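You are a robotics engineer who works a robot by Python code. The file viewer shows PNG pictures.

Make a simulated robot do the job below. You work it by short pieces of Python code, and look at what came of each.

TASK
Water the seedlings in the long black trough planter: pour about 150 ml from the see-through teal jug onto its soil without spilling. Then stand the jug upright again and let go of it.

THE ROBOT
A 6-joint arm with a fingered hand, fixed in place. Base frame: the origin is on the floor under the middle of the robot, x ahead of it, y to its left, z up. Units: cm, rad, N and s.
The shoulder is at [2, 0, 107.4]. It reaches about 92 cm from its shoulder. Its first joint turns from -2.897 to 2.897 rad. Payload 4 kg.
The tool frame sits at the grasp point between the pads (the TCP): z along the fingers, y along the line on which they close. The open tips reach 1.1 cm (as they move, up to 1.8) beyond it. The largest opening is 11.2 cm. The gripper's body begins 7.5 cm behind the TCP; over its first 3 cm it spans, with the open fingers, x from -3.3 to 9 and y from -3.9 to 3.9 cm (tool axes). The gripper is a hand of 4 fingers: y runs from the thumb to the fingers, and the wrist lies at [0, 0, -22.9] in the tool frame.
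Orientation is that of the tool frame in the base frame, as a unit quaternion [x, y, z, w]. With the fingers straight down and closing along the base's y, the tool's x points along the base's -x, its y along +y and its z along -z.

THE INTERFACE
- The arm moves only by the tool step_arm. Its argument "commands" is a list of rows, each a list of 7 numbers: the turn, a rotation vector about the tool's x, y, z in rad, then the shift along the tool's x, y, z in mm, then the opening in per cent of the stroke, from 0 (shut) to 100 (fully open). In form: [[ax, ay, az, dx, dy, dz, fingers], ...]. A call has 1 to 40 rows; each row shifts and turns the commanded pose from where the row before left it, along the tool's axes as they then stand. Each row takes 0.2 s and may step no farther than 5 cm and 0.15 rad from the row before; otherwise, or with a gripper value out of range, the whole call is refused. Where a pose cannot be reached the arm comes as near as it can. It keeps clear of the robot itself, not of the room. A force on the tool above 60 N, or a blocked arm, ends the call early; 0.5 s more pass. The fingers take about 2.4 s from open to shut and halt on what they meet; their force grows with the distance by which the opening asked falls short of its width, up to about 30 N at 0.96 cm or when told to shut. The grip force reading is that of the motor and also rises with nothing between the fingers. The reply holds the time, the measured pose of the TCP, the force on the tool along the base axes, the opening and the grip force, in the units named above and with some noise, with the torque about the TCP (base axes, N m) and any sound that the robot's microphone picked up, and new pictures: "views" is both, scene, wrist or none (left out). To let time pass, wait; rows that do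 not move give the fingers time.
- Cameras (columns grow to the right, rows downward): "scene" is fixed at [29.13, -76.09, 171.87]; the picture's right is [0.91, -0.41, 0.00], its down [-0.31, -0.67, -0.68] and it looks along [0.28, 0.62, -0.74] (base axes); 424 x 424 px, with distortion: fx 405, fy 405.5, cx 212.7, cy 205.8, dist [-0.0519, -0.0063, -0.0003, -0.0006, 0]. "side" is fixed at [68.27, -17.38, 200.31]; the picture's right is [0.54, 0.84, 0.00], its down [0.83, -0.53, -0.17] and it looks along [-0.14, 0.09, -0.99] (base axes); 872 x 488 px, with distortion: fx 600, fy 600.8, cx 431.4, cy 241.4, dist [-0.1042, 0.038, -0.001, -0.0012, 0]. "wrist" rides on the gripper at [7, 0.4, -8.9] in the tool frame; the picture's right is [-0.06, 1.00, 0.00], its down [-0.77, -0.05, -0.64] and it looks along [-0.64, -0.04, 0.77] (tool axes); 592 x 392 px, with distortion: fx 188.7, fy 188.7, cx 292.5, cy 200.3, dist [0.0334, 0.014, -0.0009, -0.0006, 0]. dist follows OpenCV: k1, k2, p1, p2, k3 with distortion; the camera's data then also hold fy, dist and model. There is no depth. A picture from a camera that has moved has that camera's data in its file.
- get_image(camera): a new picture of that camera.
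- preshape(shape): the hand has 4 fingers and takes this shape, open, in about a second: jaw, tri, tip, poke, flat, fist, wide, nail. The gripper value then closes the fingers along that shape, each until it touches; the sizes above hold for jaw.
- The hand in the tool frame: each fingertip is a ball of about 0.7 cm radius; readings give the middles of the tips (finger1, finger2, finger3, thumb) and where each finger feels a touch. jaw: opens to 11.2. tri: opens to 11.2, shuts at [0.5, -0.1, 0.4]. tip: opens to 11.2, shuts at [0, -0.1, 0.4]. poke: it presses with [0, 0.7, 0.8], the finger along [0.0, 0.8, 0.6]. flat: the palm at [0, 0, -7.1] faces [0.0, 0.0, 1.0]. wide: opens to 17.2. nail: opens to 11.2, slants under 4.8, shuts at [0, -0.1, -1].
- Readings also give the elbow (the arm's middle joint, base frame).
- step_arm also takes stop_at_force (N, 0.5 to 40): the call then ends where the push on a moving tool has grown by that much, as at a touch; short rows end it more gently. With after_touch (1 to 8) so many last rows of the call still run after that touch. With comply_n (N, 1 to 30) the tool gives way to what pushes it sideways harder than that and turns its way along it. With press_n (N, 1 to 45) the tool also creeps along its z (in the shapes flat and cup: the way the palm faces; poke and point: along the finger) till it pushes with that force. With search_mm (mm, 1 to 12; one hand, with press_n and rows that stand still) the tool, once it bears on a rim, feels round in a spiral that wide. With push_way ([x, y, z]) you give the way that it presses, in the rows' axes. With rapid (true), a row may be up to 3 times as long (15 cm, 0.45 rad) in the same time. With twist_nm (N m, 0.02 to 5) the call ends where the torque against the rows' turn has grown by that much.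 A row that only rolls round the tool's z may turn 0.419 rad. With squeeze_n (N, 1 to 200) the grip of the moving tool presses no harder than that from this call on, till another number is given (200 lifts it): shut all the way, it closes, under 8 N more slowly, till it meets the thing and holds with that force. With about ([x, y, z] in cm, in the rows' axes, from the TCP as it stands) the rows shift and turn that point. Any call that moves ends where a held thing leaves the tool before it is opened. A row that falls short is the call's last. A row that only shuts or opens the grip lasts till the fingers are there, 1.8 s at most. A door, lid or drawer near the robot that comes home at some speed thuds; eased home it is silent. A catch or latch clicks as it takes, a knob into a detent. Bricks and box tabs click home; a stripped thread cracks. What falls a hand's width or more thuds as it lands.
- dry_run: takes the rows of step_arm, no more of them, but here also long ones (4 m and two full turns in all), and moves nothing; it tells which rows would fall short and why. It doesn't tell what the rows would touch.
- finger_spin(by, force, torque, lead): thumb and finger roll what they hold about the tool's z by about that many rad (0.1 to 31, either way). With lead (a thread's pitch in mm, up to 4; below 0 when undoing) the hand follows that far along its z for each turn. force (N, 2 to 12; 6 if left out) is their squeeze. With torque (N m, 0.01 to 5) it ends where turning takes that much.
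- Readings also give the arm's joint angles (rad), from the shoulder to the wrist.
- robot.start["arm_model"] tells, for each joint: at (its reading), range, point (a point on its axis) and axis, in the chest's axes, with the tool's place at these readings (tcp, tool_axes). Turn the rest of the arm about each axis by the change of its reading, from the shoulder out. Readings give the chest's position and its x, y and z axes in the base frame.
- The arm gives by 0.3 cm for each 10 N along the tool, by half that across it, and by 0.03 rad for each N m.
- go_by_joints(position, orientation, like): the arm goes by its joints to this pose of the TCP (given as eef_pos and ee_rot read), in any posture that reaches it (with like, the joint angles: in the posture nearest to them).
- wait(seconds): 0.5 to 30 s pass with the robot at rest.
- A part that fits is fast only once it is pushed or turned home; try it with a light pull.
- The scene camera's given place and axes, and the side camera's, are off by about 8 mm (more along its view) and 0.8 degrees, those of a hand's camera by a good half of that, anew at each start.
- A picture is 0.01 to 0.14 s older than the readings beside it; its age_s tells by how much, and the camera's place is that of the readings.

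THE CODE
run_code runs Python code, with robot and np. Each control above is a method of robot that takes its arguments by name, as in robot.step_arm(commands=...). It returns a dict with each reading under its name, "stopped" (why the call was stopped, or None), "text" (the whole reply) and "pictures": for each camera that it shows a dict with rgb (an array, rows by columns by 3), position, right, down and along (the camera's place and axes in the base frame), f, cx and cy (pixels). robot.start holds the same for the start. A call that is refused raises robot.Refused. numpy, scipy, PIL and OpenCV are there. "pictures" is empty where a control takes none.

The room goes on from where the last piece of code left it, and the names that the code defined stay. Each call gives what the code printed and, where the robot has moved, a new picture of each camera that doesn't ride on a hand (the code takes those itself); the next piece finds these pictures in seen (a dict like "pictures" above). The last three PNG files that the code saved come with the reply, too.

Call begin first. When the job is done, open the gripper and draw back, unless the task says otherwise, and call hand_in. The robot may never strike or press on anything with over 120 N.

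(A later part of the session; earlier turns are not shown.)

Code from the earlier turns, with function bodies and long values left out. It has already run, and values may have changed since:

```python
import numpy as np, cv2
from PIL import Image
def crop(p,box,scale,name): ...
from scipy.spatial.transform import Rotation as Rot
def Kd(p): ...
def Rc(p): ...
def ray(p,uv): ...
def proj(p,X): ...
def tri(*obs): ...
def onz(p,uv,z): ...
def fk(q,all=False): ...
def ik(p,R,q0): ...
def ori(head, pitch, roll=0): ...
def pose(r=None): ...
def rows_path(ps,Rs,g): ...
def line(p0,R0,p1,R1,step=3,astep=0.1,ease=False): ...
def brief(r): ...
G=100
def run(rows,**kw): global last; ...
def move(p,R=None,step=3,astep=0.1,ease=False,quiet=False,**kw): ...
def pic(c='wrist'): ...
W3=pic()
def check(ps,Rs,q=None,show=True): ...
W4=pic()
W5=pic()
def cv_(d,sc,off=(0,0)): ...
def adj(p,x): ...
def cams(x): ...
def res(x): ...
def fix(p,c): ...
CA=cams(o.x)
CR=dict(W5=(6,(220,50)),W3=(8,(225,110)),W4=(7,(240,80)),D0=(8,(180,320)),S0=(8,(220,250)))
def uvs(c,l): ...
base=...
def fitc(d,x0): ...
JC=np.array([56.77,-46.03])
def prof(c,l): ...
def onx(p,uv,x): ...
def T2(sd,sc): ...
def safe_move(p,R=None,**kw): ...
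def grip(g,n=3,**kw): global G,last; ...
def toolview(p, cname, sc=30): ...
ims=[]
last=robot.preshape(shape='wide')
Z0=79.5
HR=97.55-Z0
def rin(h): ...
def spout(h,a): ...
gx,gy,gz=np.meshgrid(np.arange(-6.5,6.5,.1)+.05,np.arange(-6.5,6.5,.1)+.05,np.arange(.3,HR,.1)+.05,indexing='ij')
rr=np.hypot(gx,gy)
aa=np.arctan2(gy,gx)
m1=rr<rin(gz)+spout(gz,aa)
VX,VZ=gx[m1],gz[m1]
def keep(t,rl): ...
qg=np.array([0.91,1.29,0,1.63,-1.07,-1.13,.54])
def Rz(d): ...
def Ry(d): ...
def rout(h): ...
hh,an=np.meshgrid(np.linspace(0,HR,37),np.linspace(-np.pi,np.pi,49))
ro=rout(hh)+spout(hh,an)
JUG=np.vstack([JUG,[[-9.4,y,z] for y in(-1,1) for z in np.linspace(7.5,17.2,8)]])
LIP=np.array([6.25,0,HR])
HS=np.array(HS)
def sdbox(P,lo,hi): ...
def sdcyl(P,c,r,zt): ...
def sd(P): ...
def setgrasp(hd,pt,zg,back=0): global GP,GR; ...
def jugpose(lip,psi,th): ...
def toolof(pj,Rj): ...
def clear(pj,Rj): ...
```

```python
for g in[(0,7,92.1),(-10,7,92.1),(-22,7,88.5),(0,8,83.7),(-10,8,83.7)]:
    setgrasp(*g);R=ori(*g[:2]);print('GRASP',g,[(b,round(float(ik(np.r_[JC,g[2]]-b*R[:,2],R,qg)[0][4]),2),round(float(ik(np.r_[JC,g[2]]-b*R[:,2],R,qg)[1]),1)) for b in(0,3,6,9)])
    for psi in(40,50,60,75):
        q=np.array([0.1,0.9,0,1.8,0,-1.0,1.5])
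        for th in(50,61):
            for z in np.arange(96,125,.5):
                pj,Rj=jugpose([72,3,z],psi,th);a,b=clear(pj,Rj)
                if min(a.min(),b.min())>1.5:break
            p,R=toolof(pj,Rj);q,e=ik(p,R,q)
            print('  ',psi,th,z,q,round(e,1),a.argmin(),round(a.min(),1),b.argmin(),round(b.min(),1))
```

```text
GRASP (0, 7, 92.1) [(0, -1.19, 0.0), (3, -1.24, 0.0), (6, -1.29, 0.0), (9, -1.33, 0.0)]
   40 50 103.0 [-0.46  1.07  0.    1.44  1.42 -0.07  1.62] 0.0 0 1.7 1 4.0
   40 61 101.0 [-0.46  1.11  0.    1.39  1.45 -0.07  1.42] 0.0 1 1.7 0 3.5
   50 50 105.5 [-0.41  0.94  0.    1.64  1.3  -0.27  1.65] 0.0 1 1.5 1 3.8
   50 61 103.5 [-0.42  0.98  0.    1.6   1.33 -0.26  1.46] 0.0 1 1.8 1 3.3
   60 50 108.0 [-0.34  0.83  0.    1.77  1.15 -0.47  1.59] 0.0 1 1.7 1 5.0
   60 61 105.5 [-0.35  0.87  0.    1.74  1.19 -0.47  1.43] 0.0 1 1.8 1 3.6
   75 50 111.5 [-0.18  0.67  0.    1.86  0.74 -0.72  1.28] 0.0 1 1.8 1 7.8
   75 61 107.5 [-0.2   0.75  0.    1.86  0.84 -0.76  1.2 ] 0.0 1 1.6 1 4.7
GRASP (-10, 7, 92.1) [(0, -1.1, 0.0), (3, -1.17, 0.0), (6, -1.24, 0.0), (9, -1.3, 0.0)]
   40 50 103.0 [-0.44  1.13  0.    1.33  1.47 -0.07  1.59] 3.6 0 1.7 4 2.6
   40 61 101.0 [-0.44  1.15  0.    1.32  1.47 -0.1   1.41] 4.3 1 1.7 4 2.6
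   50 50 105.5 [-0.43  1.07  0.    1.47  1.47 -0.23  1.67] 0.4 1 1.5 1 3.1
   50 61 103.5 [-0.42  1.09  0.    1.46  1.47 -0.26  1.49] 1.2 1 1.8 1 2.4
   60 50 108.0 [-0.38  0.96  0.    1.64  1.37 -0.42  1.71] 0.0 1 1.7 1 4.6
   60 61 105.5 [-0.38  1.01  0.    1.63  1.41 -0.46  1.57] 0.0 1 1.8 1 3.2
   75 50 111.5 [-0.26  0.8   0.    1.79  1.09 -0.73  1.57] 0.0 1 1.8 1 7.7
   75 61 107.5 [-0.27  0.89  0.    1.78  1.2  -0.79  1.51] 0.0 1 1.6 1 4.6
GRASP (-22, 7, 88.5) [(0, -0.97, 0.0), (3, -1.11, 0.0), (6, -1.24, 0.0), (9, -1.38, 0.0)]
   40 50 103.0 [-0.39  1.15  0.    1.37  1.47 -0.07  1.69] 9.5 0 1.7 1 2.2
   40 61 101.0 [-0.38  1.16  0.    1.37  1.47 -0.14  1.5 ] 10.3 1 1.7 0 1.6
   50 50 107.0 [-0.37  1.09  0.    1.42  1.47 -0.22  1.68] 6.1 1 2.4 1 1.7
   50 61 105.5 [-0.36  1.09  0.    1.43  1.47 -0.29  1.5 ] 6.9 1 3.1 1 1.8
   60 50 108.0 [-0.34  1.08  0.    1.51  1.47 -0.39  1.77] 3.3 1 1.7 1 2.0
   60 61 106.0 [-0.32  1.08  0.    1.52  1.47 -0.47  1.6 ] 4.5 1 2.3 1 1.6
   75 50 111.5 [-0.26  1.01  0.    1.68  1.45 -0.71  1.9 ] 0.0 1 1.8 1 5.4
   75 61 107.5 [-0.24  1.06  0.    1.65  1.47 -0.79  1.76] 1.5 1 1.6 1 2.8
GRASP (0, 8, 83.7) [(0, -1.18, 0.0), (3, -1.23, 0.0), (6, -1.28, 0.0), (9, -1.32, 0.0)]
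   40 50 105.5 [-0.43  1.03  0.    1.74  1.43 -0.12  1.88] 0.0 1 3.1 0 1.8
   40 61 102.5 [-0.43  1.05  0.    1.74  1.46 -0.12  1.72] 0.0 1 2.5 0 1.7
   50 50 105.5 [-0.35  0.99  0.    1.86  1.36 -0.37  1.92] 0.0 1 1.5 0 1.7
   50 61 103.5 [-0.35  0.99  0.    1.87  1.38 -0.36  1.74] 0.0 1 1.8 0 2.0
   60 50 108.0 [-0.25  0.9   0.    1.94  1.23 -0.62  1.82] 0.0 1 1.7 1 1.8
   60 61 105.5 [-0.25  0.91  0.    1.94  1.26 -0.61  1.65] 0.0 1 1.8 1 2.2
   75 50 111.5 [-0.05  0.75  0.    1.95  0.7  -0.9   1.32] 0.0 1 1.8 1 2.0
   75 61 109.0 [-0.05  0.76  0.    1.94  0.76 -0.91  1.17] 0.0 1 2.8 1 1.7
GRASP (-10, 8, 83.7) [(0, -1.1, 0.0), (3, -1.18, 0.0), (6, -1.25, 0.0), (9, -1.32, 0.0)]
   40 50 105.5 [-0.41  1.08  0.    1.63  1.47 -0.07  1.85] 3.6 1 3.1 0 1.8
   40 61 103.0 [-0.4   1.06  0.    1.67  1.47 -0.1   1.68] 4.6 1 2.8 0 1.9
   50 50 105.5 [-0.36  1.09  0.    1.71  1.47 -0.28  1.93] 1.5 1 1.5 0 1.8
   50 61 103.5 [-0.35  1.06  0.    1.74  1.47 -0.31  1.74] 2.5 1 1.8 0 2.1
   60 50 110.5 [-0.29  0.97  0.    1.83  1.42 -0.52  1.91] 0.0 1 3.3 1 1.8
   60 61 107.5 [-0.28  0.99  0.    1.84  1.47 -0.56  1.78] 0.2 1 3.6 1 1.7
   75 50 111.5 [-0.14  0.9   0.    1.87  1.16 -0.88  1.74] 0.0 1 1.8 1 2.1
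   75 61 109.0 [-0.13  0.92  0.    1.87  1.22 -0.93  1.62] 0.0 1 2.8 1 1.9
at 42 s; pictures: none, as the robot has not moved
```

```python
print('wall/counter',onz(CA['W1'],(435,35),79.4),onz(CA['W1'],(412,125),79.4),'wall/floor',onz(CA['D0'],(464,130),0),onz(CA['W0'],(354,10),0),onz(CA['W0'],(350,70),0))
print('wall grout',tri((CA['W1'],(497,96)),(CA['W2'],(535,93.5)),(CA['W0'],(458,56))))
print('sponge',tri((CA['W3'],(226,120.5)),(CA['W4'],(382,194.5)),(CA['D0'],(203,387.5))), onz(CA['D0'],(203,387.5),81),onz(CA['D0'],(221,409),81))
def armclear(q):
    P=fk(q,True)[2];X=np.vstack([P[3]+(P[4]-P[3])*t for t in np.linspace(0,1,5)]+[P[5]])
    return (sd(X)-6).min(0)
for g in[(0,6,82.9),(6,6,82.9),(12,6,82.9)]:
    setgrasp(*g);R=ori(*g[:2]);print('GRASP',g,[(b,round(float(ik(np.r_[JC,g[2]]-b*R[:,2],R,qg)[0][4]),2),round(float(ik(np.r_[JC,g[2]]-b*R[:,2],R,qg)[1]),1)) for b in(0,3,6,9,12)])
    for psi in(35,45,55):
        q=np.array([0.1,0.9,0,1.8,0,-1.0,1.5])
        for th in(30,50,61):
            for z in np.arange(96,125,.5):
                pj,Rj=jugpose([71.5,1.5,z],psi,th);a,b=clear(pj,Rj)
                if min(a.min(),b.min())>1.5:break
            p,R=toolof(pj,Rj);q,e=ik(p,R,q)
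            print('  ',psi,th,z,q,round(e,1),a.argmin(),round(a.min(),1),b.argmin(),round(b.min(),1),armclear(q))
```

```text
wall/counter [51.6  26.35 79.4 ] [67.39 28.08 79.4 ] wall/floor [13.2  31.66  0.  ] [27.19 28.49  0.  ] [49.77 30.02  0.  ]
wall grout (array([ 46.37,   9.01, 109.46]), array([ 8.59,  9.92, 11.47]))
sponge (array([ 51.77, -60.42,  79.7 ]), array([0.26, 0.34, 0.15])) [ 52.1  -59.92  81.  ] [ 57.55 -58.92  81.  ]
GRASP (0, 6, 82.9) [(0, -1.21, 0.0), (3, -1.26, 0.0), (6, -1.31, 0.0), (9, -1.36, 0.0), (12, -1.39, 0.0)]
   35 30 109.5 [-0.44  1.08  0.    1.67  1.44 -0.08  2.22] 0.0 0 1.6 0 1.8 [11.4  22.75 14.58 16.51  0.68]
   35 50 104.5 [-0.43  1.07  0.    1.76  1.47 -0.07  1.95] 0.3 1 3.1 0 1.7 [12.63 23.18 16.19 16.15  1.74]
   35 61 100.5 [-0.43  1.09  0.    1.77  1.47 -0.07  1.79] 0.9 1 1.6 0 2.6 [12.53 23.14 16.49 15.24  2.06]
   45 30 110.5 [-0.37  1.01  0.    1.83  1.37 -0.32  2.27] 0.0 0 1.8 0 2.8 [13.41 21.78 16.92 17.52  4.66]
   45 50 106.0 [-0.35  1.01  0.    1.9   1.42 -0.32  1.99] 0.0 1 2.7 0 1.9 [14.55 22.19 18.49 17.5   5.8 ]
   45 61 102.5 [-0.35  1.03  0.    1.9   1.45 -0.32  1.84] 0.0 1 1.8 0 1.6 [14.42 22.2  18.75 16.64  5.98]
   55 30 112.5 [-0.28  0.93  0.    1.93  1.27 -0.56  2.21] 0.0 1 1.6 1 1.9 [15.25 20.81 19.24 19.57  8.97]
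   55 50 106.5 [-0.26  0.97  0.    1.97  1.35 -0.59  1.98] 0.0 1 1.5 0 2.2 [15.45 20.89 20.59 18.07 10.2 ]
   55 61 104.0 [-0.25  0.97  0.    1.98  1.38 -0.59  1.81] 0.0 1 1.5 0 2.1 [15.68 20.98 20.88 18.21 10.42]
GRASP (6, 6, 82.9) [(0, -1.25, 0.0), (3, -1.3, 0.0), (6, -1.35, 0.0), (9, -1.38, 0.0), (12, -1.41, 0.0)]
   35 30 109.5 [-0.43  1.02  0.    1.79  1.36 -0.16  2.25] 0.0 0 1.6 0 1.7 [13.38 23.31 16.36 17.7   2.08]
   35 50 102.5 [-0.42  1.05  0.    1.84  1.38 -0.13  1.99] 0.0 0 1.9 0 1.7 [13.58 23.59 17.48 15.8   2.73]
   35 61 100.5 [-0.42  1.04  0.    1.84  1.39 -0.1   1.78] 0.0 1 1.6 0 3.0 [13.88 23.62 17.46 16.66  2.69]
   45 30 110.5 [-0.35  0.95  0.    1.92  1.28 -0.41  2.25] 0.0 0 1.8 0 2.7 [15.17 22.28 18.69 18.79  6.31]
   45 50 105.5 [-0.33  0.95  0.    1.97  1.31 -0.39  1.95] 0.0 1 2.4 0 1.6 [16.02 22.65 19.84 18.92  7.13]
   45 61 102.5 [-0.33  0.95  0.    1.96  1.33 -0.36  1.77] 0.0 1 1.8 0 2.0 [15.95 22.62 19.8  18.79  7.07]
   55 30 112.5 [-0.24  0.87  0.    1.99  1.15 -0.66  2.13] 0.0 1 1.6 1 2.5 [16.78 21.31 21.02 20.85 11.01]
   55 50 106.5 [-0.22  0.89  0.    2.02  1.2  -0.65  1.85] 0.0 1 1.5 0 2.2 [16.96 21.41 21.98 19.98 11.85]
   55 61 104.0 [-0.23  0.88  0.    2.02  1.21 -0.62  1.67] 0.0 1 1.5 0 2.1 [17.13 21.48 22.   20.35 11.79]
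GRASP (12, 6, 82.9) [(0, -1.31, 0.1), (3, -1.36, 0.0), (6, -1.4, 0.0), (9, -1.44, 0.0), (12, -1.47, 0.2)]
   35 30 109.5 [-0.41  0.95  0.    1.89  1.28 -0.25  2.25] 0.0 0 1.6 0 1.8 [15.21 23.78 18.11 18.96  3.68]
   35 50 102.5 [-0.4   0.98  0.    1.92  1.28 -0.19  1.96] 0.0 0 1.9 0 2.1 [15.21 23.91 18.71 17.69  4.07]
   35 61 100.5 [-0.4   0.96  0.    1.91  1.28 -0.14  1.74] 0.0 1 1.6 0 3.3 [15.41 23.9  18.45 18.78  3.87]
   45 30 110.5 [-0.31  0.89  0.    2.    1.19 -0.51  2.2 ] 0.0 0 1.8 0 2.8 [16.76 22.7  20.41 20.08  8.21]
   45 50 105.0 [-0.3   0.88  0.    2.02  1.19 -0.45  1.88] 0.0 1 2.1 0 1.5 [17.34 22.99 21.14 20.31  8.72]
   45 61 102.5 [-0.31  0.87  0.    2.01  1.19 -0.39  1.67] 0.0 1 1.8 0 2.4 [17.4  22.99 20.89 20.9   8.46]
   55 30 112.5 [-0.19  0.8   0.    2.05  0.98 -0.75  1.99] 0.0 1 1.6 1 3.1 [18.14 21.73 22.73 22.12 13.47]
   55 50 106.5 [-0.18  0.81  0.    2.06  1.01 -0.69  1.68] 0.0 1 1.5 0 2.2 [18.35 21.87 23.35 21.84 13.94]
   55 61 104.0 [-0.18  0.8   0.    2.05  1.02 -0.63  1.5 ] 0.0 1 1.5 0 2.4 [18.49 21.92 23.13 22.43 13.58]
at 42 s; pictures: none, as the robot has not moved
```

```python
last=robot.preshape(shape='jaw');G=100
safe_move([42,-42,108],ori(-12,15),astep=0.06)
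safe_move([43.5,-47,96],ori(4,14),astep=0.06)
RG_=ori(6,7)
pre=np.r_[JC,83.3]-12*RG_[:,2]
safe_move(pre,RG_,astep=0.05,step=2);safe_move(pre,RG_)
W6=pic();crop(W6,(0,0,592,392),2,'a.png')
def jugover(p,cname,pj,Rj,box,sc,name,extra=None):
    c=fix(p,cname);im=np.array(Image.fromarray(p['rgb']).crop(box).resize(((box[2]-box[0])*sc,(box[3]-box[1])*sc),Image.LANCZOS))
    a=np.linspace(-np.pi,np.pi,73)
    for h in(0,4.8,6.5,HR):
        r_=rout(h)+spout(h,a);X=np.c_[r_*np.cos(a),r_*np.sin(a),np.full(73,h)]@Rj.T+pj
        for u in (proj(c,X)+.5-box[:2])*sc: cv2.circle(im,(int(u[0]),int(u[1])),1,(255,0,0),-1)
    if extra is not None:
        for u in (proj(c,extra)+.5-box[:2])*sc: cv2.circle(im,(int(u[0]),int(u[1])),2,(255,255,0),-1)
    Image.fromarray(im).save(name)
jugover(W6,'wrist',np.r_[JC,Z0],Rz(90),(180,0,420,200),5,'b.png',extra=np.array([[48.1,y,Z0] for y in np.arange(-60,-30,1.)]))
```

```text
{'clock': 45.3, 'eef_pos': [41.95, -41.78, 108.04], 'ee_rot': [0.788, -0.085, 0.606, 0.065], 'ft_force': [0.4, 0.2, 0.6], 'moment': [0.0, -0.04, -0.02], 'width': 11.14, 'gripper_force': 0.0, 'joint angles': [1.281, 0.653, 0.0, 2.058, -1.101, -0.321, 0.579]}
  err [-0.05  0.22  0.04] [ 0.01 -0.12 -0.29]
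{'clock': 46.7, 'eef_pos': [43.38, -47.06, 96.29], 'ee_rot': [0.79, 0.032, 0.611, -0.023], 'ft_force': [-0.2, -0.2, -1.1], 'moment': [-0.01, -0.01, 0.02], 'width': 11.14, 'gripper_force': 0.0, 'joint angles': [1.337, 1.108, 0.0, 1.515, -1.272, -0.009, 0.538]}
  err [-0.12 -0.06  0.29] [-0.2   0.55  0.52]
{'clock': 48.4, 'eef_pos': [45.08, -47.15, 84.54], 'ee_rot': [0.747, 0.035, 0.663, -0.034], 'ft_force': [-0.6, 0.4, 0.3], 'moment': [0.04, -0.03, -0.02], 'width': 11.14, 'gripper_force': 0.1, 'joint angles': [1.321, 1.491, 0.0, 1.187, -1.396, -0.082, 0.485]}
  err [ 0.16  0.12 -0.22] [ 0.27 -0.17 -0.41]
{'clock': 48.9, 'eef_pos': [44.84, -47.46, 84.79], 'ee_rot': [0.747, 0.041, 0.662, -0.034], 'ft_force': [-0.1, 0.2, -0.1], 'moment': [-0.01, -0.01, 0.0], 'width': 11.14, 'gripper_force': 0.0, 'joint angles': [1.328, 1.487, 0.0, 1.176, -1.398, -0.065, 0.489]}
  err [-0.08 -0.19  0.03] [-0.19 -0.11  0.11]
at 49 s; pictures: scene, side, a.png, b.png
```

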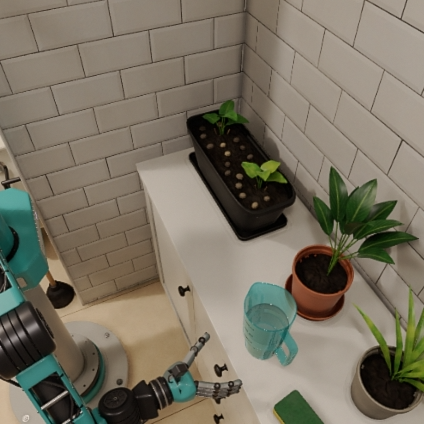

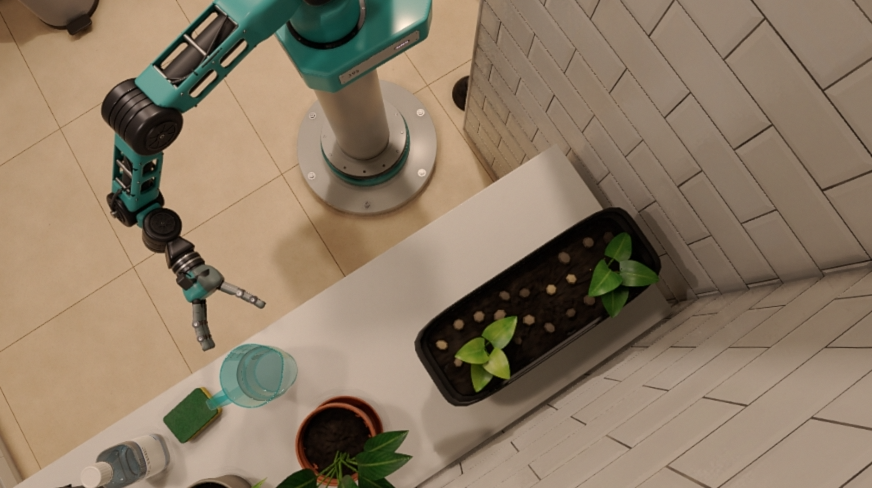

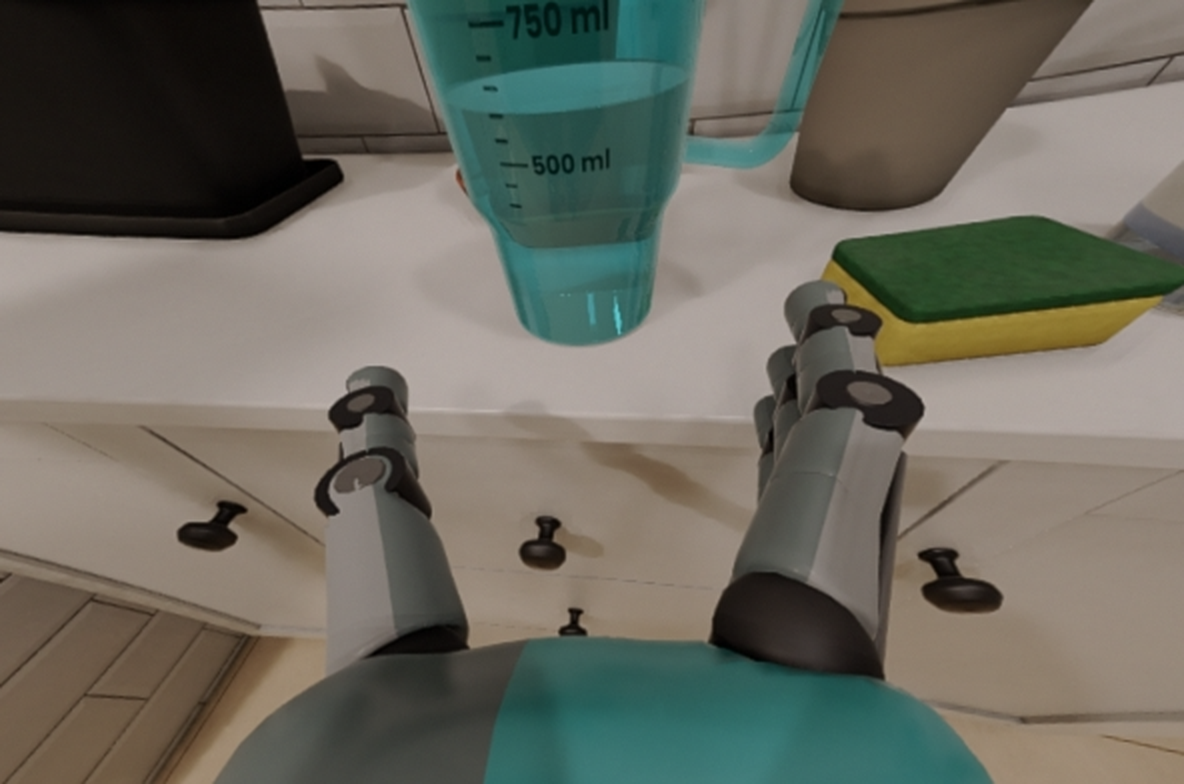

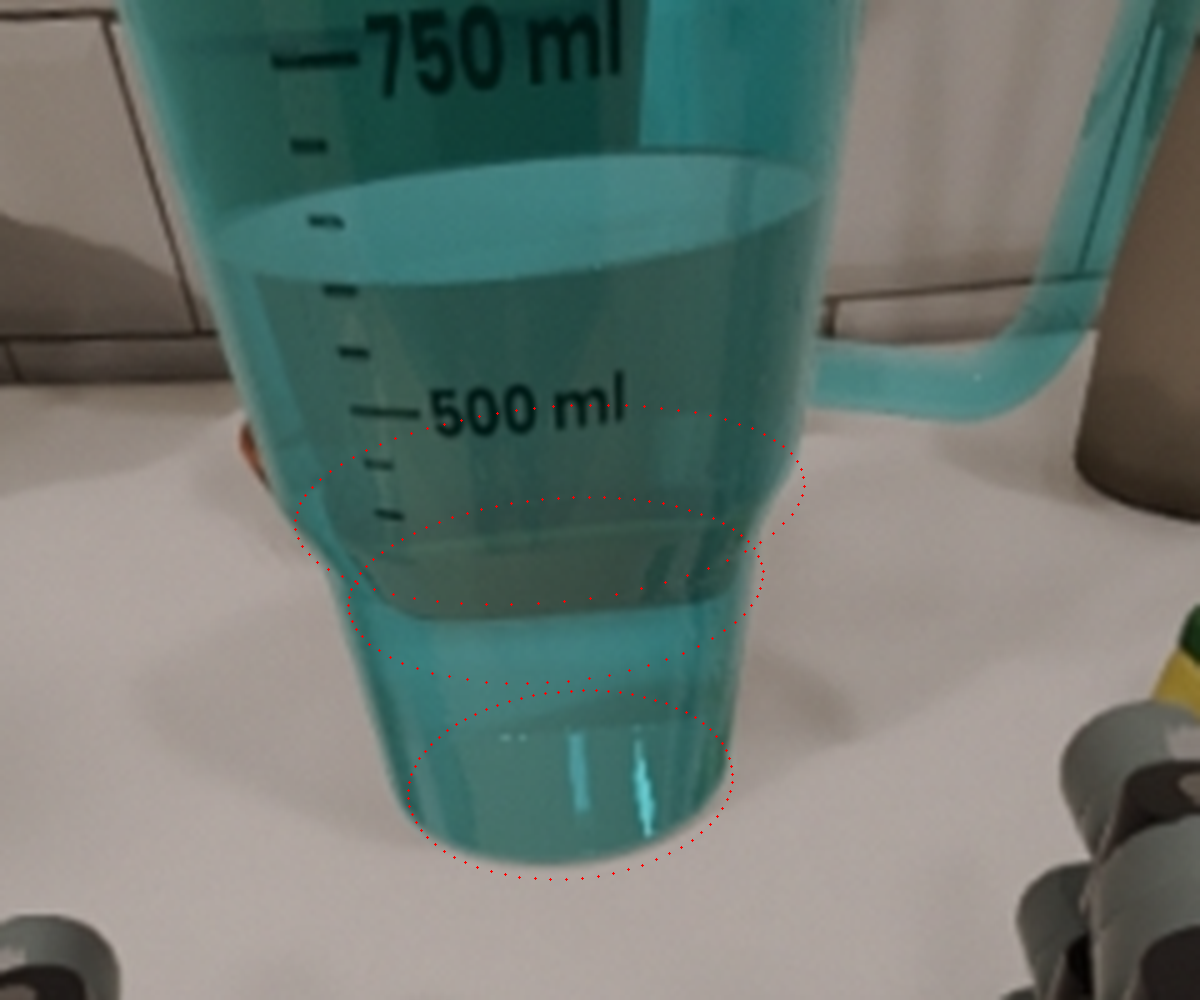

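```python
CA['W6']=fix(W6,'wrist');CR['W6']=(5,(180,0))
base['W6']=[(420,826),(470,853),(550,864),(640,843),(700,808)]
print('base',fitc(base,[57,-46,79,3.8]))
print('L');prof('W6',[(120,10),(165,150),(215,290),(262,440),(295,520),(328,568),(350,640),(375,730),(398,800)])
print('R');prof('W6',[(862,10),(840,160),(818,320),(803,440),(785,490),(757,540),(748,610),(738,690),(728,760)])
print('handle bottom',[onx(CA['W6'],uv,55.9) for uv in uvs('W6',[(830,408),(950,420)])])
# counter front top edge: intersect view planes
def edge_scan(p,u,v0,v1):
    g=p['rgb'][v0:v1,u-3:u+4].astype(float).mean((1,2));return np.round(g).astype(int).tolist()
print(edge_scan(W6,296,200,222));print(edge_scan(W3,260,90,106));print(edge_scan(W5,296,246,264));print(edge_scan(W4,296,238,254))
```

```text
base (array([ 56.75, -45.99,  80.07,   4.07]), np.float64(0.09946288231222813))
L
  r 5.28 z 92.43
  r 5.24 z 91.16
  r 5.11 z 89.61
  r 5.04 z 87.56
  r 4.86 z 86.22
  r 4.49 z 85.25
  r 4.41 z 83.79
  r 4.36 z 81.68
  r 4.22 z 79.75
R
  r 4.91 z 91.78
  r 4.87 z 90.37
  r 4.82 z 88.49
  r 4.80 z 86.76
  r 4.57 z 85.93
  r 4.13 z 85.01
  r 4.07 z 83.62
  r 3.98 z 81.82
  r 3.87 z 80.01
handle bottom [array([ 55.9 , -51.16,  87.35]), array([ 55.9 , -53.18,  87.06])]
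[168, 167, 167, 168, 168, 169, 173, 171, 163, 153, 146, 145, 146, 145, 145, 144, 140, 138, 136, 134, 124, 106]
[163, 163, 162, 162, 161, 160, 159, 160, 161, 161, 169, 168, 167, 166, 166, 166]
[168, 168, 168, 167, 167, 169, 173, 168, 155, 146, 145, 145, 144, 145, 141, 136, 131, 132]
[169, 168, 169, 168, 168, 168, 170, 171, 168, 159, 150, 147, 145, 142, 140, 140]
at 49 s; pictures: none, as the robot has not moved
```

```python
E=[(CA['W6'],(296,207.8)),(CA['W5'],(296,253.3)),(CA['W4'],(296,246.6)),(CA['W3'],(260,99.3))]
A=[];b=[]
for c,uv in E:
    o_,v=ray(c,uv);n=np.array([v[2],-v[0]]);n/=np.linalg.norm(n);A.append(n);b.append(n@o_[[0,2]])
x=np.linalg.lstsq(np.array(A),np.array(b),rcond=None)[0];print('edge x,z',x,np.array(A)@x-b)
JC=np.array([56.76,-45.9]);Z0=79.9;HR=97.55-Z0
tgt=np.r_[JC,83.3]
safe_move(tgt-6*RG_[:,2],RG_,step=0.5,stop_at_force=4)
W7=pic();crop(W7,(0,0,592,392),2,'a.png');crop(pic('side'),(150,270,330,440),6,'b.png')
```

```text
edge x,z [48.18 79.44] [ 0.02 -0.02 -0.01  0.02]
{'clock': 51.9, 'eef_pos': [50.83, -46.48, 83.98], 'ee_rot': [0.748, 0.041, 0.662, -0.034], 'ft_force': [0.3, 0.1, 0.3], 'moment': [0.06, 0.0, 0.01], 'width': 11.14, 'gripper_force': 0.0, 'joint angles': [1.213, 1.525, 0.0, 1.058, -1.332, -0.145, 0.588]}
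  err [-0.01  0.04 -0.05] [-0.19 -0.03  0.1 ]
at 53 s; pictures: scene, side, a.png, b.png
```

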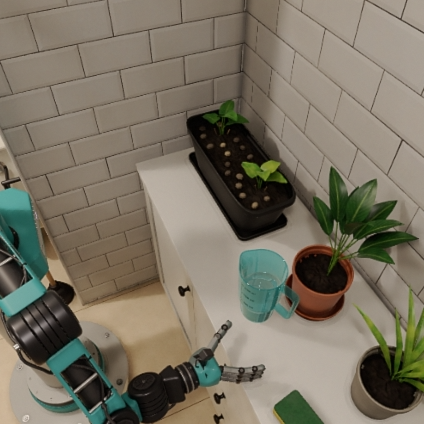

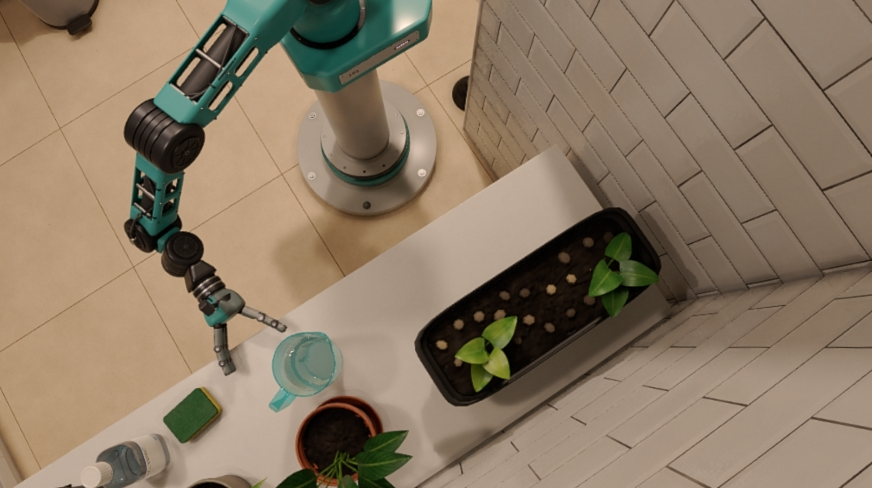

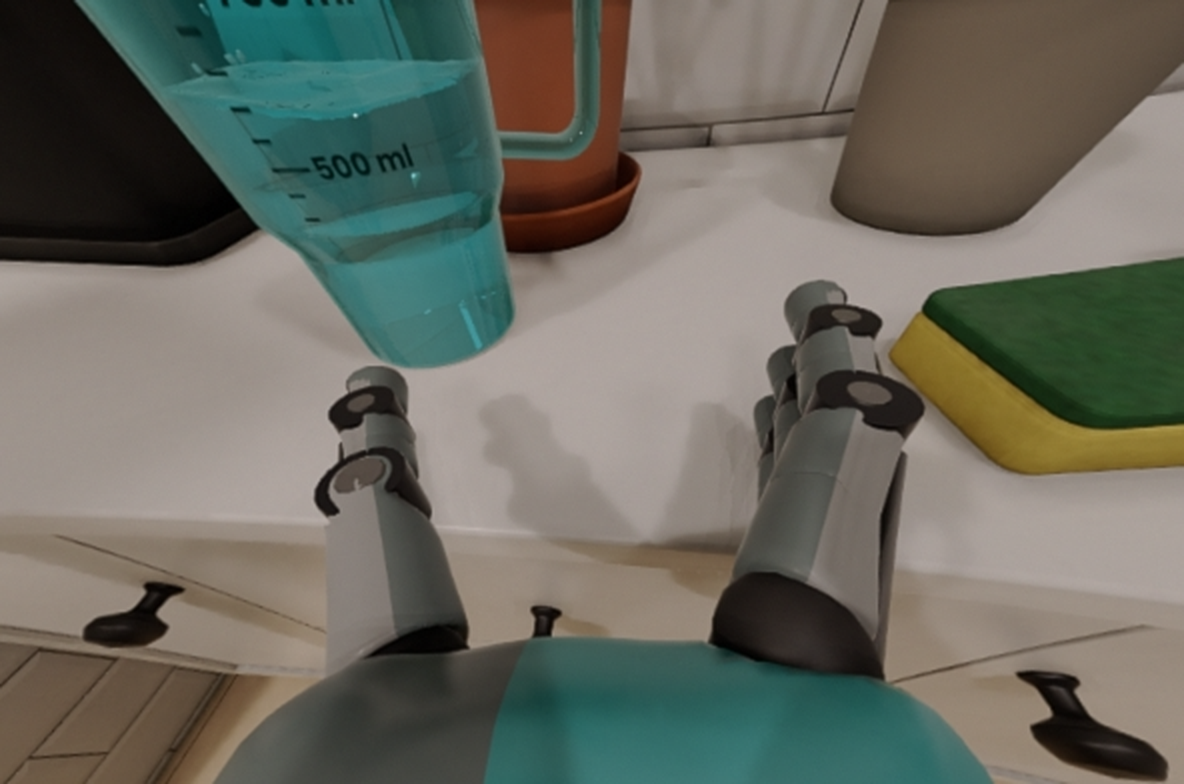

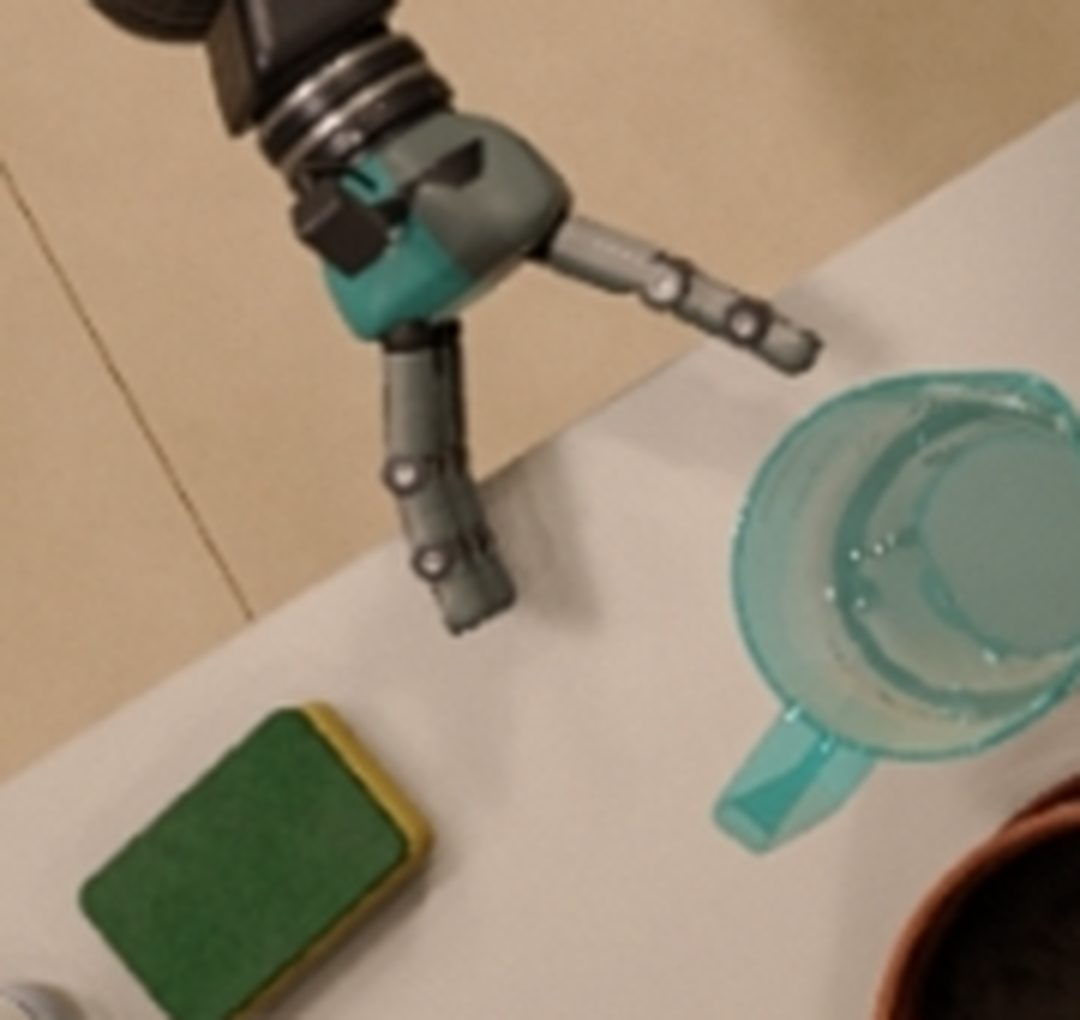

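```python
print(last['text'])
last=robot.wait(seconds=4);print(last['text'])
W8=pic();D8=pic('side');S8=pic('scene')
crop(W8,(0,0,592,392),2,'a.png');crop(D8,(240,310,390,430),8,'b.png');crop(S8,(215,225,335,345),8,'c.png')
```

```text
clock: 51.9
eef_pos: [50.83, -46.48, 83.98]
ee_rot: [0.748, 0.041, 0.662, -0.034]
ft_force: [0.3, 0.1, 0.3]
moment: [0.06, 0.0, 0.01]
width: 11.14
gripper_force: 0.0
shape: jaw
fingertips: [[1.89, 6.28, 0.44], [0.05, 6.28, 0.36], [-1.91, 6.23, 0.36], [-0.04, -6.43, 0.34]]
joint angles: [1.213, 1.525, 0.0, 1.058, -1.332, -0.145, 0.588]
elbow: [15.73, -36.03, 105.29]
joints allow a turn about the tool's z of: [2.269, -3.491]
chest position: [0.1, 0.0, 107.44]
chest axes: [[1.0, 0.0, 0.0], [0.0, 1.0, 0.0], [0.0, 0.0, 1.0]]
clock: 58.8
eef_pos: [50.81, -46.51, 84.0]
ee_rot: [0.748, 0.04, 0.662, -0.033]
ft_force: [-0.2, 0.5, 0.7]
mean force: [0.05, 0.02, 0.11]
moment: [-0.01, 0.02, -0.01]
width: 11.14
gripper_force: 0.2
shape: jaw
fingertips: [[1.89, 6.28, 0.44], [0.05, 6.28, 0.36], [-1.91, 6.23, 0.36], [-0.04, -6.43, 0.34]]
joint angles: [1.213, 1.525, 0.0, 1.058, -1.332, -0.145, 0.588]
elbow: [15.73, -36.03, 105.29]
chest position: [0.1, 0.0, 107.44]
chest axes: [[1.0, 0.0, 0.0], [0.0, 1.0, 0.0], [0.0, 0.0, 1.0]]
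at 59 s; pictures: scene, side, a.png, b.png, c.png
```

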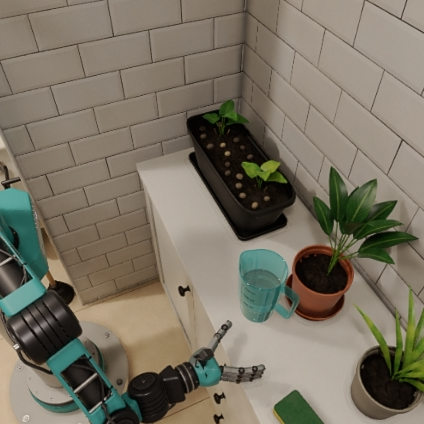

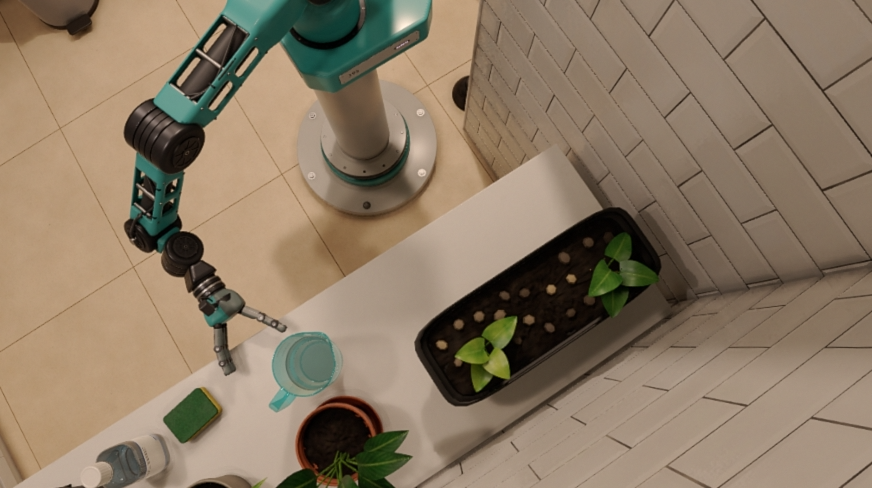

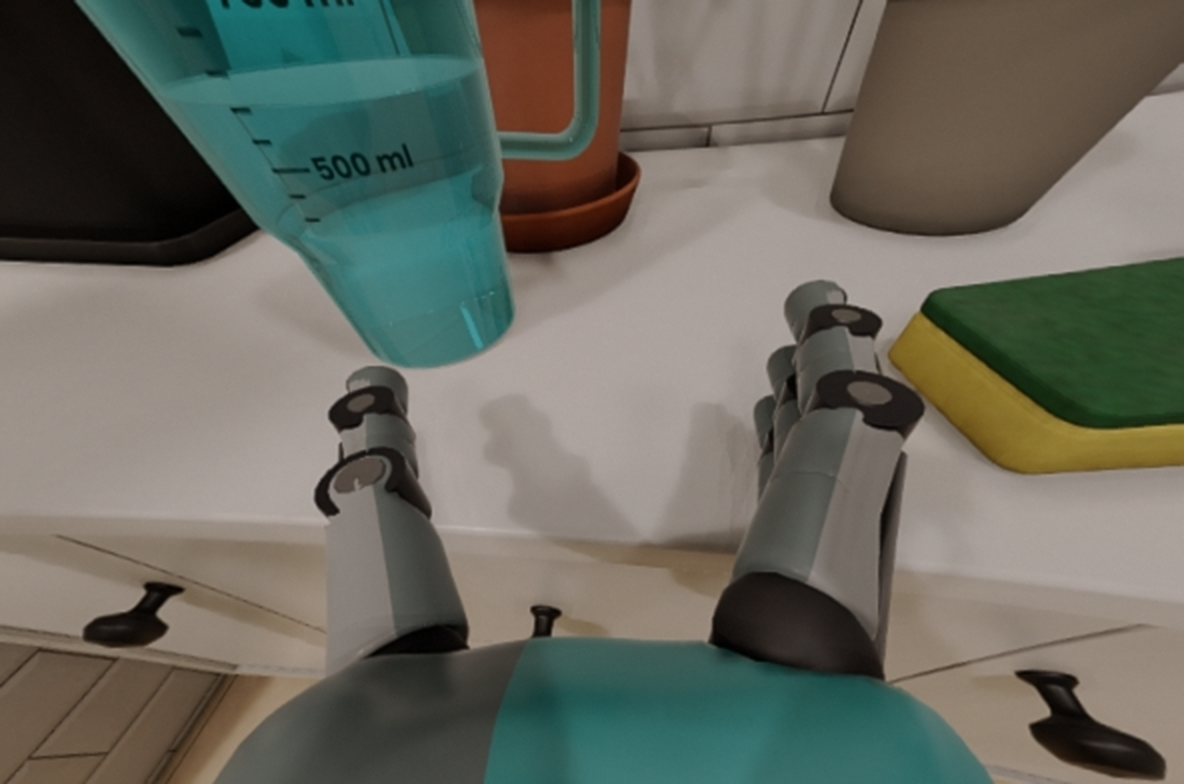

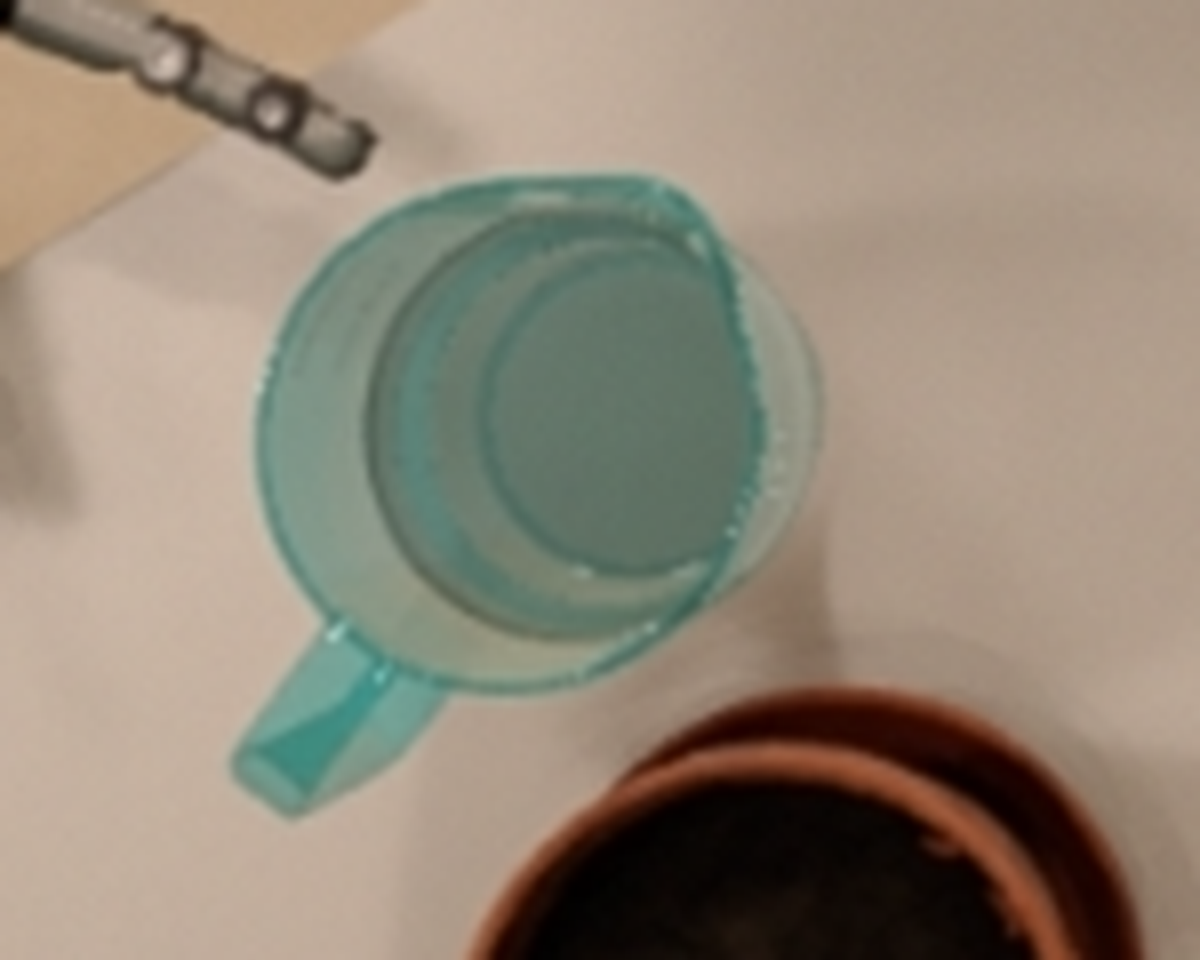

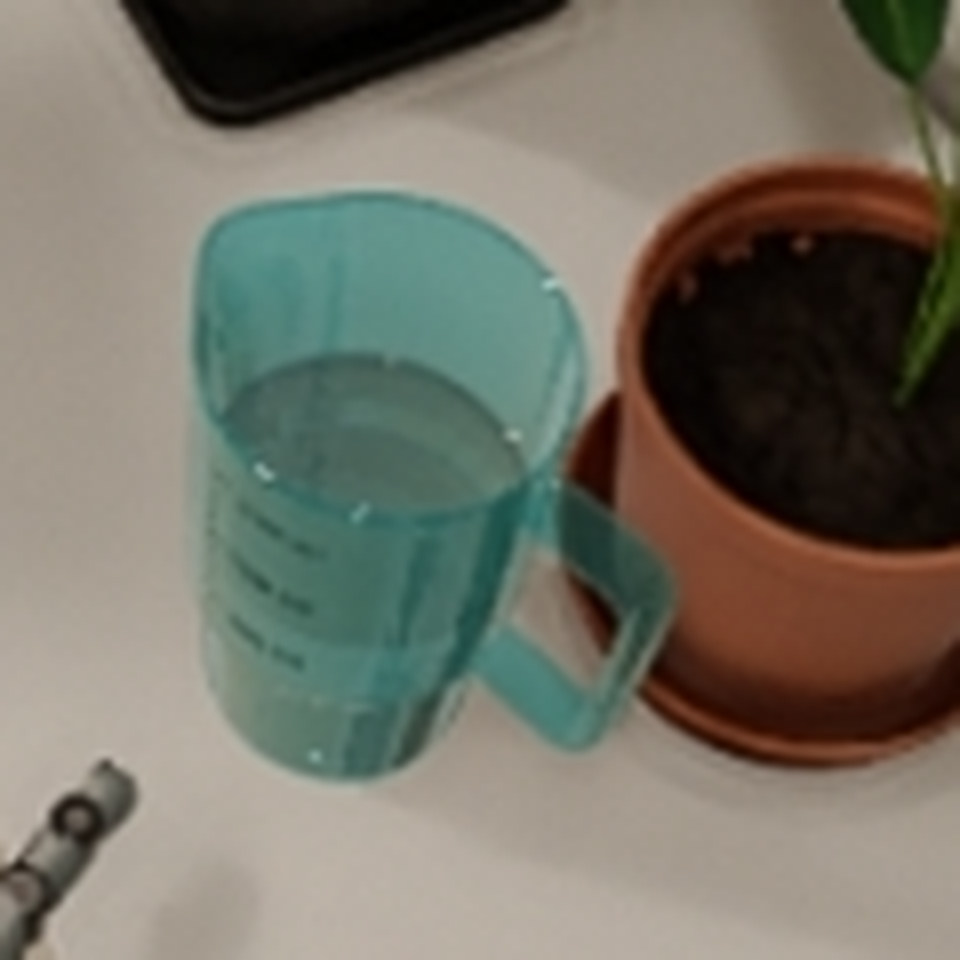

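```python
CA['W8']=fix(W8,'wrist');CA['D8']=fix(D8,'side');CA['S8']=fix(S8,'scene')
CR.update(W8=(2,(0,0)),D8=(8,(240,310)),S8=(8,(215,225)))
rim2=dict(D8=[(400,208),(310,280),(265,380),(260,470),(295,580),(420,680),(520,690),(620,655),(715,575),(755,470)],S8=[(200,380),(240,455),(330,508),(420,522),(510,500),(565,440),(583,360),(550,280),(470,212)])
base2=dict(W8=[(385,360),(430,368),(480,354),(508,332)],D8=[(823,400),(805,320),(765,265),(800,510)],S8=[(215,715),(270,765),(340,782),(400,765)])
fr=fitc(rim2,[59,-38,97.5,5.3]);fb=fitc(base2,[59,-38,80,4]);print(fr,fb)
sp=tri((CA['D8'],uvs('D8',[(672,186)])[0]),(CA['S8'],uvs('S8',[(215,218)])[0]));print('spout',sp)
hd_=onz(CA['D8'],uvs('D8',[(262,795)])[0],96);print('handle',hd_)
c=fr[0][:2];print('spout heading',np.degrees(np.arctan2(*(sp[0][:2]-c)[::-1])),'from handle',np.degrees(np.arctan2(*(c-hd_[:2])[::-1])))
print('pot rim',[onz(CA['D8'],uv,91) for uv in uvs('D8',[(470,950),(600,800),(770,742)])],'saucer',[onz(CA['D8'],uv,81.5) for uv in uvs('D8',[(640,765),(830,688)])])
q=np.array(last['joint angles'])
for hd in(15,20,25,30):
  for pt in(7,11):
    R=ori(hd,pt);print(hd,pt,[(b,round(float(ik(np.r_[c,83.2]-b*R[:,2],R,q)[0][4]),2),round(float(ik(np.r_[c,83.2]-b*R[:,2],R,q)[1]),1)) for b in(0,3,6,9,12)])
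```

```text
(array([ 59.91, -37.47,  97.38,   5.3 ]), np.float64(0.07775463961228454)) (array([ 59.87, -37.41,  80.39,   4.27]), np.float64(0.09575337936225846))
spout (array([ 57.42, -31.79,  97.84]), array([0.05, 0.05]))
handle [ 63.57 -46.13  96.  ]
spout heading 113.688833250055 from handle 112.87418260406504
pot rim [array([ 68.67, -45.31,  91.  ]), array([ 67.42, -41.16,  91.  ]), array([ 68.35, -37.3 ,  91.  ])] saucer [array([ 67.13, -41.98,  81.5 ]), array([ 68.02, -37.14,  81.5 ])]
15 7 [(0, -1.3, 0.0), (3, -1.34, 0.0), (6, -1.37, 0.0), (9, -1.4, 0.0), (12, -1.43, 0.0)]
15 11 [(0, -1.24, 0.0), (3, -1.28, 0.0), (6, -1.31, 0.0), (9, -1.34, 0.0), (12, -1.36, 0.0)]
20 7 [(0, -1.34, 0.0), (3, -1.38, 0.0), (6, -1.42, 0.0), (9, -1.45, 0.0), (12, -1.47, 0.3)]
20 11 [(0, -1.29, 0.0), (3, -1.32, 0.0), (6, -1.36, 0.0), (9, -1.38, 0.0), (12, -1.41, 0.0)]
25 7 [(0, -1.41, 0.3), (3, -1.46, 0.0), (6, -1.47, 0.6), (9, -1.47, 1.3), (12, -1.47, 2.1)]
25 11 [(0, -1.37, 0.0), (3, -1.4, 0.0), (6, -1.43, 0.0), (9, -1.47, 0.0), (12, -1.47, 0.7)]
30 7 [(0, -1.45, 2.0), (3, -1.47, 2.1), (6, -1.47, 2.7), (9, -1.47, 3.4), (12, -1.47, 4.1)]
30 11 [(0, -1.42, 1.5), (3, -1.47, 1.4), (6, -1.47, 1.7), (9, -1.47, 2.2), (12, -1.47, 2.9)]
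at 59 s; pictures: none, as the robot has not moved
```

```python
JC=np.array([59.89,-37.42]);PSI0=113.4;Z0=79.5;HR=97.55-Z0;LIP=np.array([6.25,0,HR])
for hd,pt in[(20,9),(22,9),(24,9)]:
    R=ori(hd,pt);print('GRASP',hd,pt)
    for b,dz in[(0,0),(5,0),(10,0),(0,4),(0,10)]:
        q_,e=ik(np.r_[JC,83.1+dz]-b*R[:,2],R,q);print('   ',b,dz,q_,round(e,2))
    setgrasp(hd-(PSI0-90),pt,83.1)
    for psi in(45,50,55):
        qq=np.array([0.1,0.9,0,1.8,0,-1.0,1.5])
        for th in(50,62):
            for z in np.arange(96,125,.5):
                pj,Rj=jugpose([71.8,1.5,z],psi,th);a,b=clear(pj,Rj)
                if min(a.min(),b.min())>1.5:break
            p,R=toolof(pj,Rj);qq,e=ik(p,R,qq)
            print('  ',psi,th,z,qq,round(e,1),a.argmin(),round(a.min(),1),b.argmin(),round(b.min(),1),armclear(qq)[-1].round(1))
```

```text
GRASP 20 9
    0 0 [ 1.02  1.61  0.    0.81 -1.32 -0.04  0.75] 0.0
    5 0 [ 1.11  1.55  0.    0.94 -1.38  0.    0.65] 0.0
    10 0 [ 1.2   1.52  0.    1.03 -1.43  0.07  0.59] 0.0
    0 4 [ 1.02  1.49  0.    0.94 -1.32 -0.05  0.73] 0.0
    0 10 [ 1.02  1.35  0.    1.07 -1.32 -0.04  0.75] 0.0
   45 50 106.0 [-0.37  1.04  0.    1.79  1.44 -0.23  1.94] 0.0 1 2.4 0 1.8 4.6
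   45 62 103.0 [-0.36  1.05  0.    1.8   1.47 -0.24  1.76] 0.3 1 2.0 0 1.9 4.9
   50 50 106.0 [-0.33  1.02  0.    1.85  1.4  -0.36  1.95] 0.0 1 1.7 0 1.8 6.7
   50 62 103.5 [-0.32  1.03  0.    1.86  1.45 -0.36  1.78] 0.0 1 1.7 0 2.0 6.9
   55 50 107.0 [-0.28  0.98  0.    1.89  1.36 -0.48  1.93] 0.0 1 1.7 1 2.5 8.8
   55 62 104.5 [-0.28  0.99  0.    1.9   1.4  -0.49  1.76] 0.0 1 1.8 0 2.9 9.0
GRASP 22 9
    0 0 [ 1.02  1.65  0.    0.69 -1.34  0.    0.82] 0.0
    5 0 [ 1.11  1.59  0.    0.83 -1.4   0.04  0.72] 0.0
    10 0 [ 1.2   1.56  0.    0.91 -1.45  0.1   0.67] 0.0
    0 4 [ 1.02  1.53  0.    0.85 -1.34 -0.01  0.78] 0.0
    0 10 [ 1.02  1.38  0.    0.99 -1.34 -0.01  0.79] 0.0
   45 50 106.0 [-0.36  1.01  0.    1.82  1.4  -0.25  1.93] 0.0 1 2.4 0 1.9 5.0
   45 62 102.5 [-0.36  1.04  0.    1.83  1.44 -0.25  1.76] 0.0 1 1.7 0 1.5 5.1
   50 50 106.0 [-0.32  1.    0.    1.87  1.37 -0.37  1.94] 0.0 1 1.7 0 1.8 7.1
   50 62 103.5 [-0.32  1.    0.    1.88  1.41 -0.37  1.75] 0.0 1 1.7 0 2.0 7.2
   55 50 107.0 [-0.27  0.96  0.    1.91  1.32 -0.5   1.9 ] 0.0 1 1.7 1 2.6 9.3
   55 62 104.5 [-0.27  0.96  0.    1.92  1.36 -0.5   1.73] 0.0 1 1.8 0 2.9 9.4
GRASP 24 9
    0 0 [ 1.02  1.71  0.    0.51 -1.37  0.05  0.92] 0.0
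    5 0 [ 1.11  1.65  0.    0.68 -1.43  0.09  0.81] 0.0
    10 0 [ 1.19  1.58  0.    0.82 -1.47  0.13  0.72] 0.47
    0 4 [ 1.02  1.57  0.    0.73 -1.37  0.03  0.85] 0.0
    0 10 [ 1.02  1.41  0.    0.9  -1.37  0.03  0.84] 0.0
   45 50 106.0 [-0.36  0.99  0.    1.85  1.37 -0.26  1.91] 0.0 1 2.4 0 1.9 5.4
   45 62 102.5 [-0.36  1.01  0.    1.85  1.41 -0.26  1.74] 0.0 1 1.7 0 1.6 5.4
   50 50 106.0 [-0.31  0.97  0.    1.9   1.33 -0.39  1.92] 0.0 1 1.7 0 1.8 7.5
   50 62 103.5 [-0.31  0.97  0.    1.9   1.37 -0.38  1.73] 0.0 1 1.7 0 2.0 7.6
   55 50 107.0 [-0.26  0.93  0.    1.93  1.27 -0.52  1.87] 0.0 1 1.7 0 2.8 9.8
   55 62 104.5 [-0.26  0.93  0.    1.94  1.31 -0.51  1.69] 0.0 1 1.8 0 2.9 9.8
at 59 s; pictures: none, as the robot has not moved
```

```python
RG_=ori(22,9);tgt=np.r_[JC,83.0]
safe_move(tgt-10.5*RG_[:,2],ori(19,9),step=1,astep=0.04,stop_at_force=5)
safe_move(tgt-6.5*RG_[:,2],ori(21,9),step=0.5,astep=0.04,stop_at_force=4)
W9=pic();jugover(W9,'wrist',np.r_[JC,Z0+.3],Rz(PSI0),(130,0,470,280),4,'a.png')
```

```text
{'clock': 61.3, 'eef_pos': [50.27, -41.39, 84.7], 'ee_rot': [0.749, 0.125, 0.641, -0.108], 'ft_force': [0.2, 0.1, -0.4], 'moment': [-0.01, -0.01, -0.01], 'width': 11.14, 'gripper_force': 0.0, 'joint angles': [1.204, 1.518, 0.0, 1.033, -1.424, 0.058, 0.592]}
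  err [-0.   -0.09  0.06] [ 0.13 -0.09  0.02]
{'clock': 63.6, 'eef_pos': [54.08, -39.72, 84.04], 'ee_rot': [0.747, 0.135, 0.64, -0.118], 'ft_force': [-0.4, 0.5, 0.2], 'moment': [0.01, 0.0, 0.02], 'width': 11.14, 'gripper_force': 0.1, 'joint angles': [1.133, 1.566, 0.0, 0.913, -1.401, 0.035, 0.67]}
  err [0.14 0.1  0.02] [ 0.26 -0.13 -0.34]
at 64 s; pictures: scene, side, a.png
```

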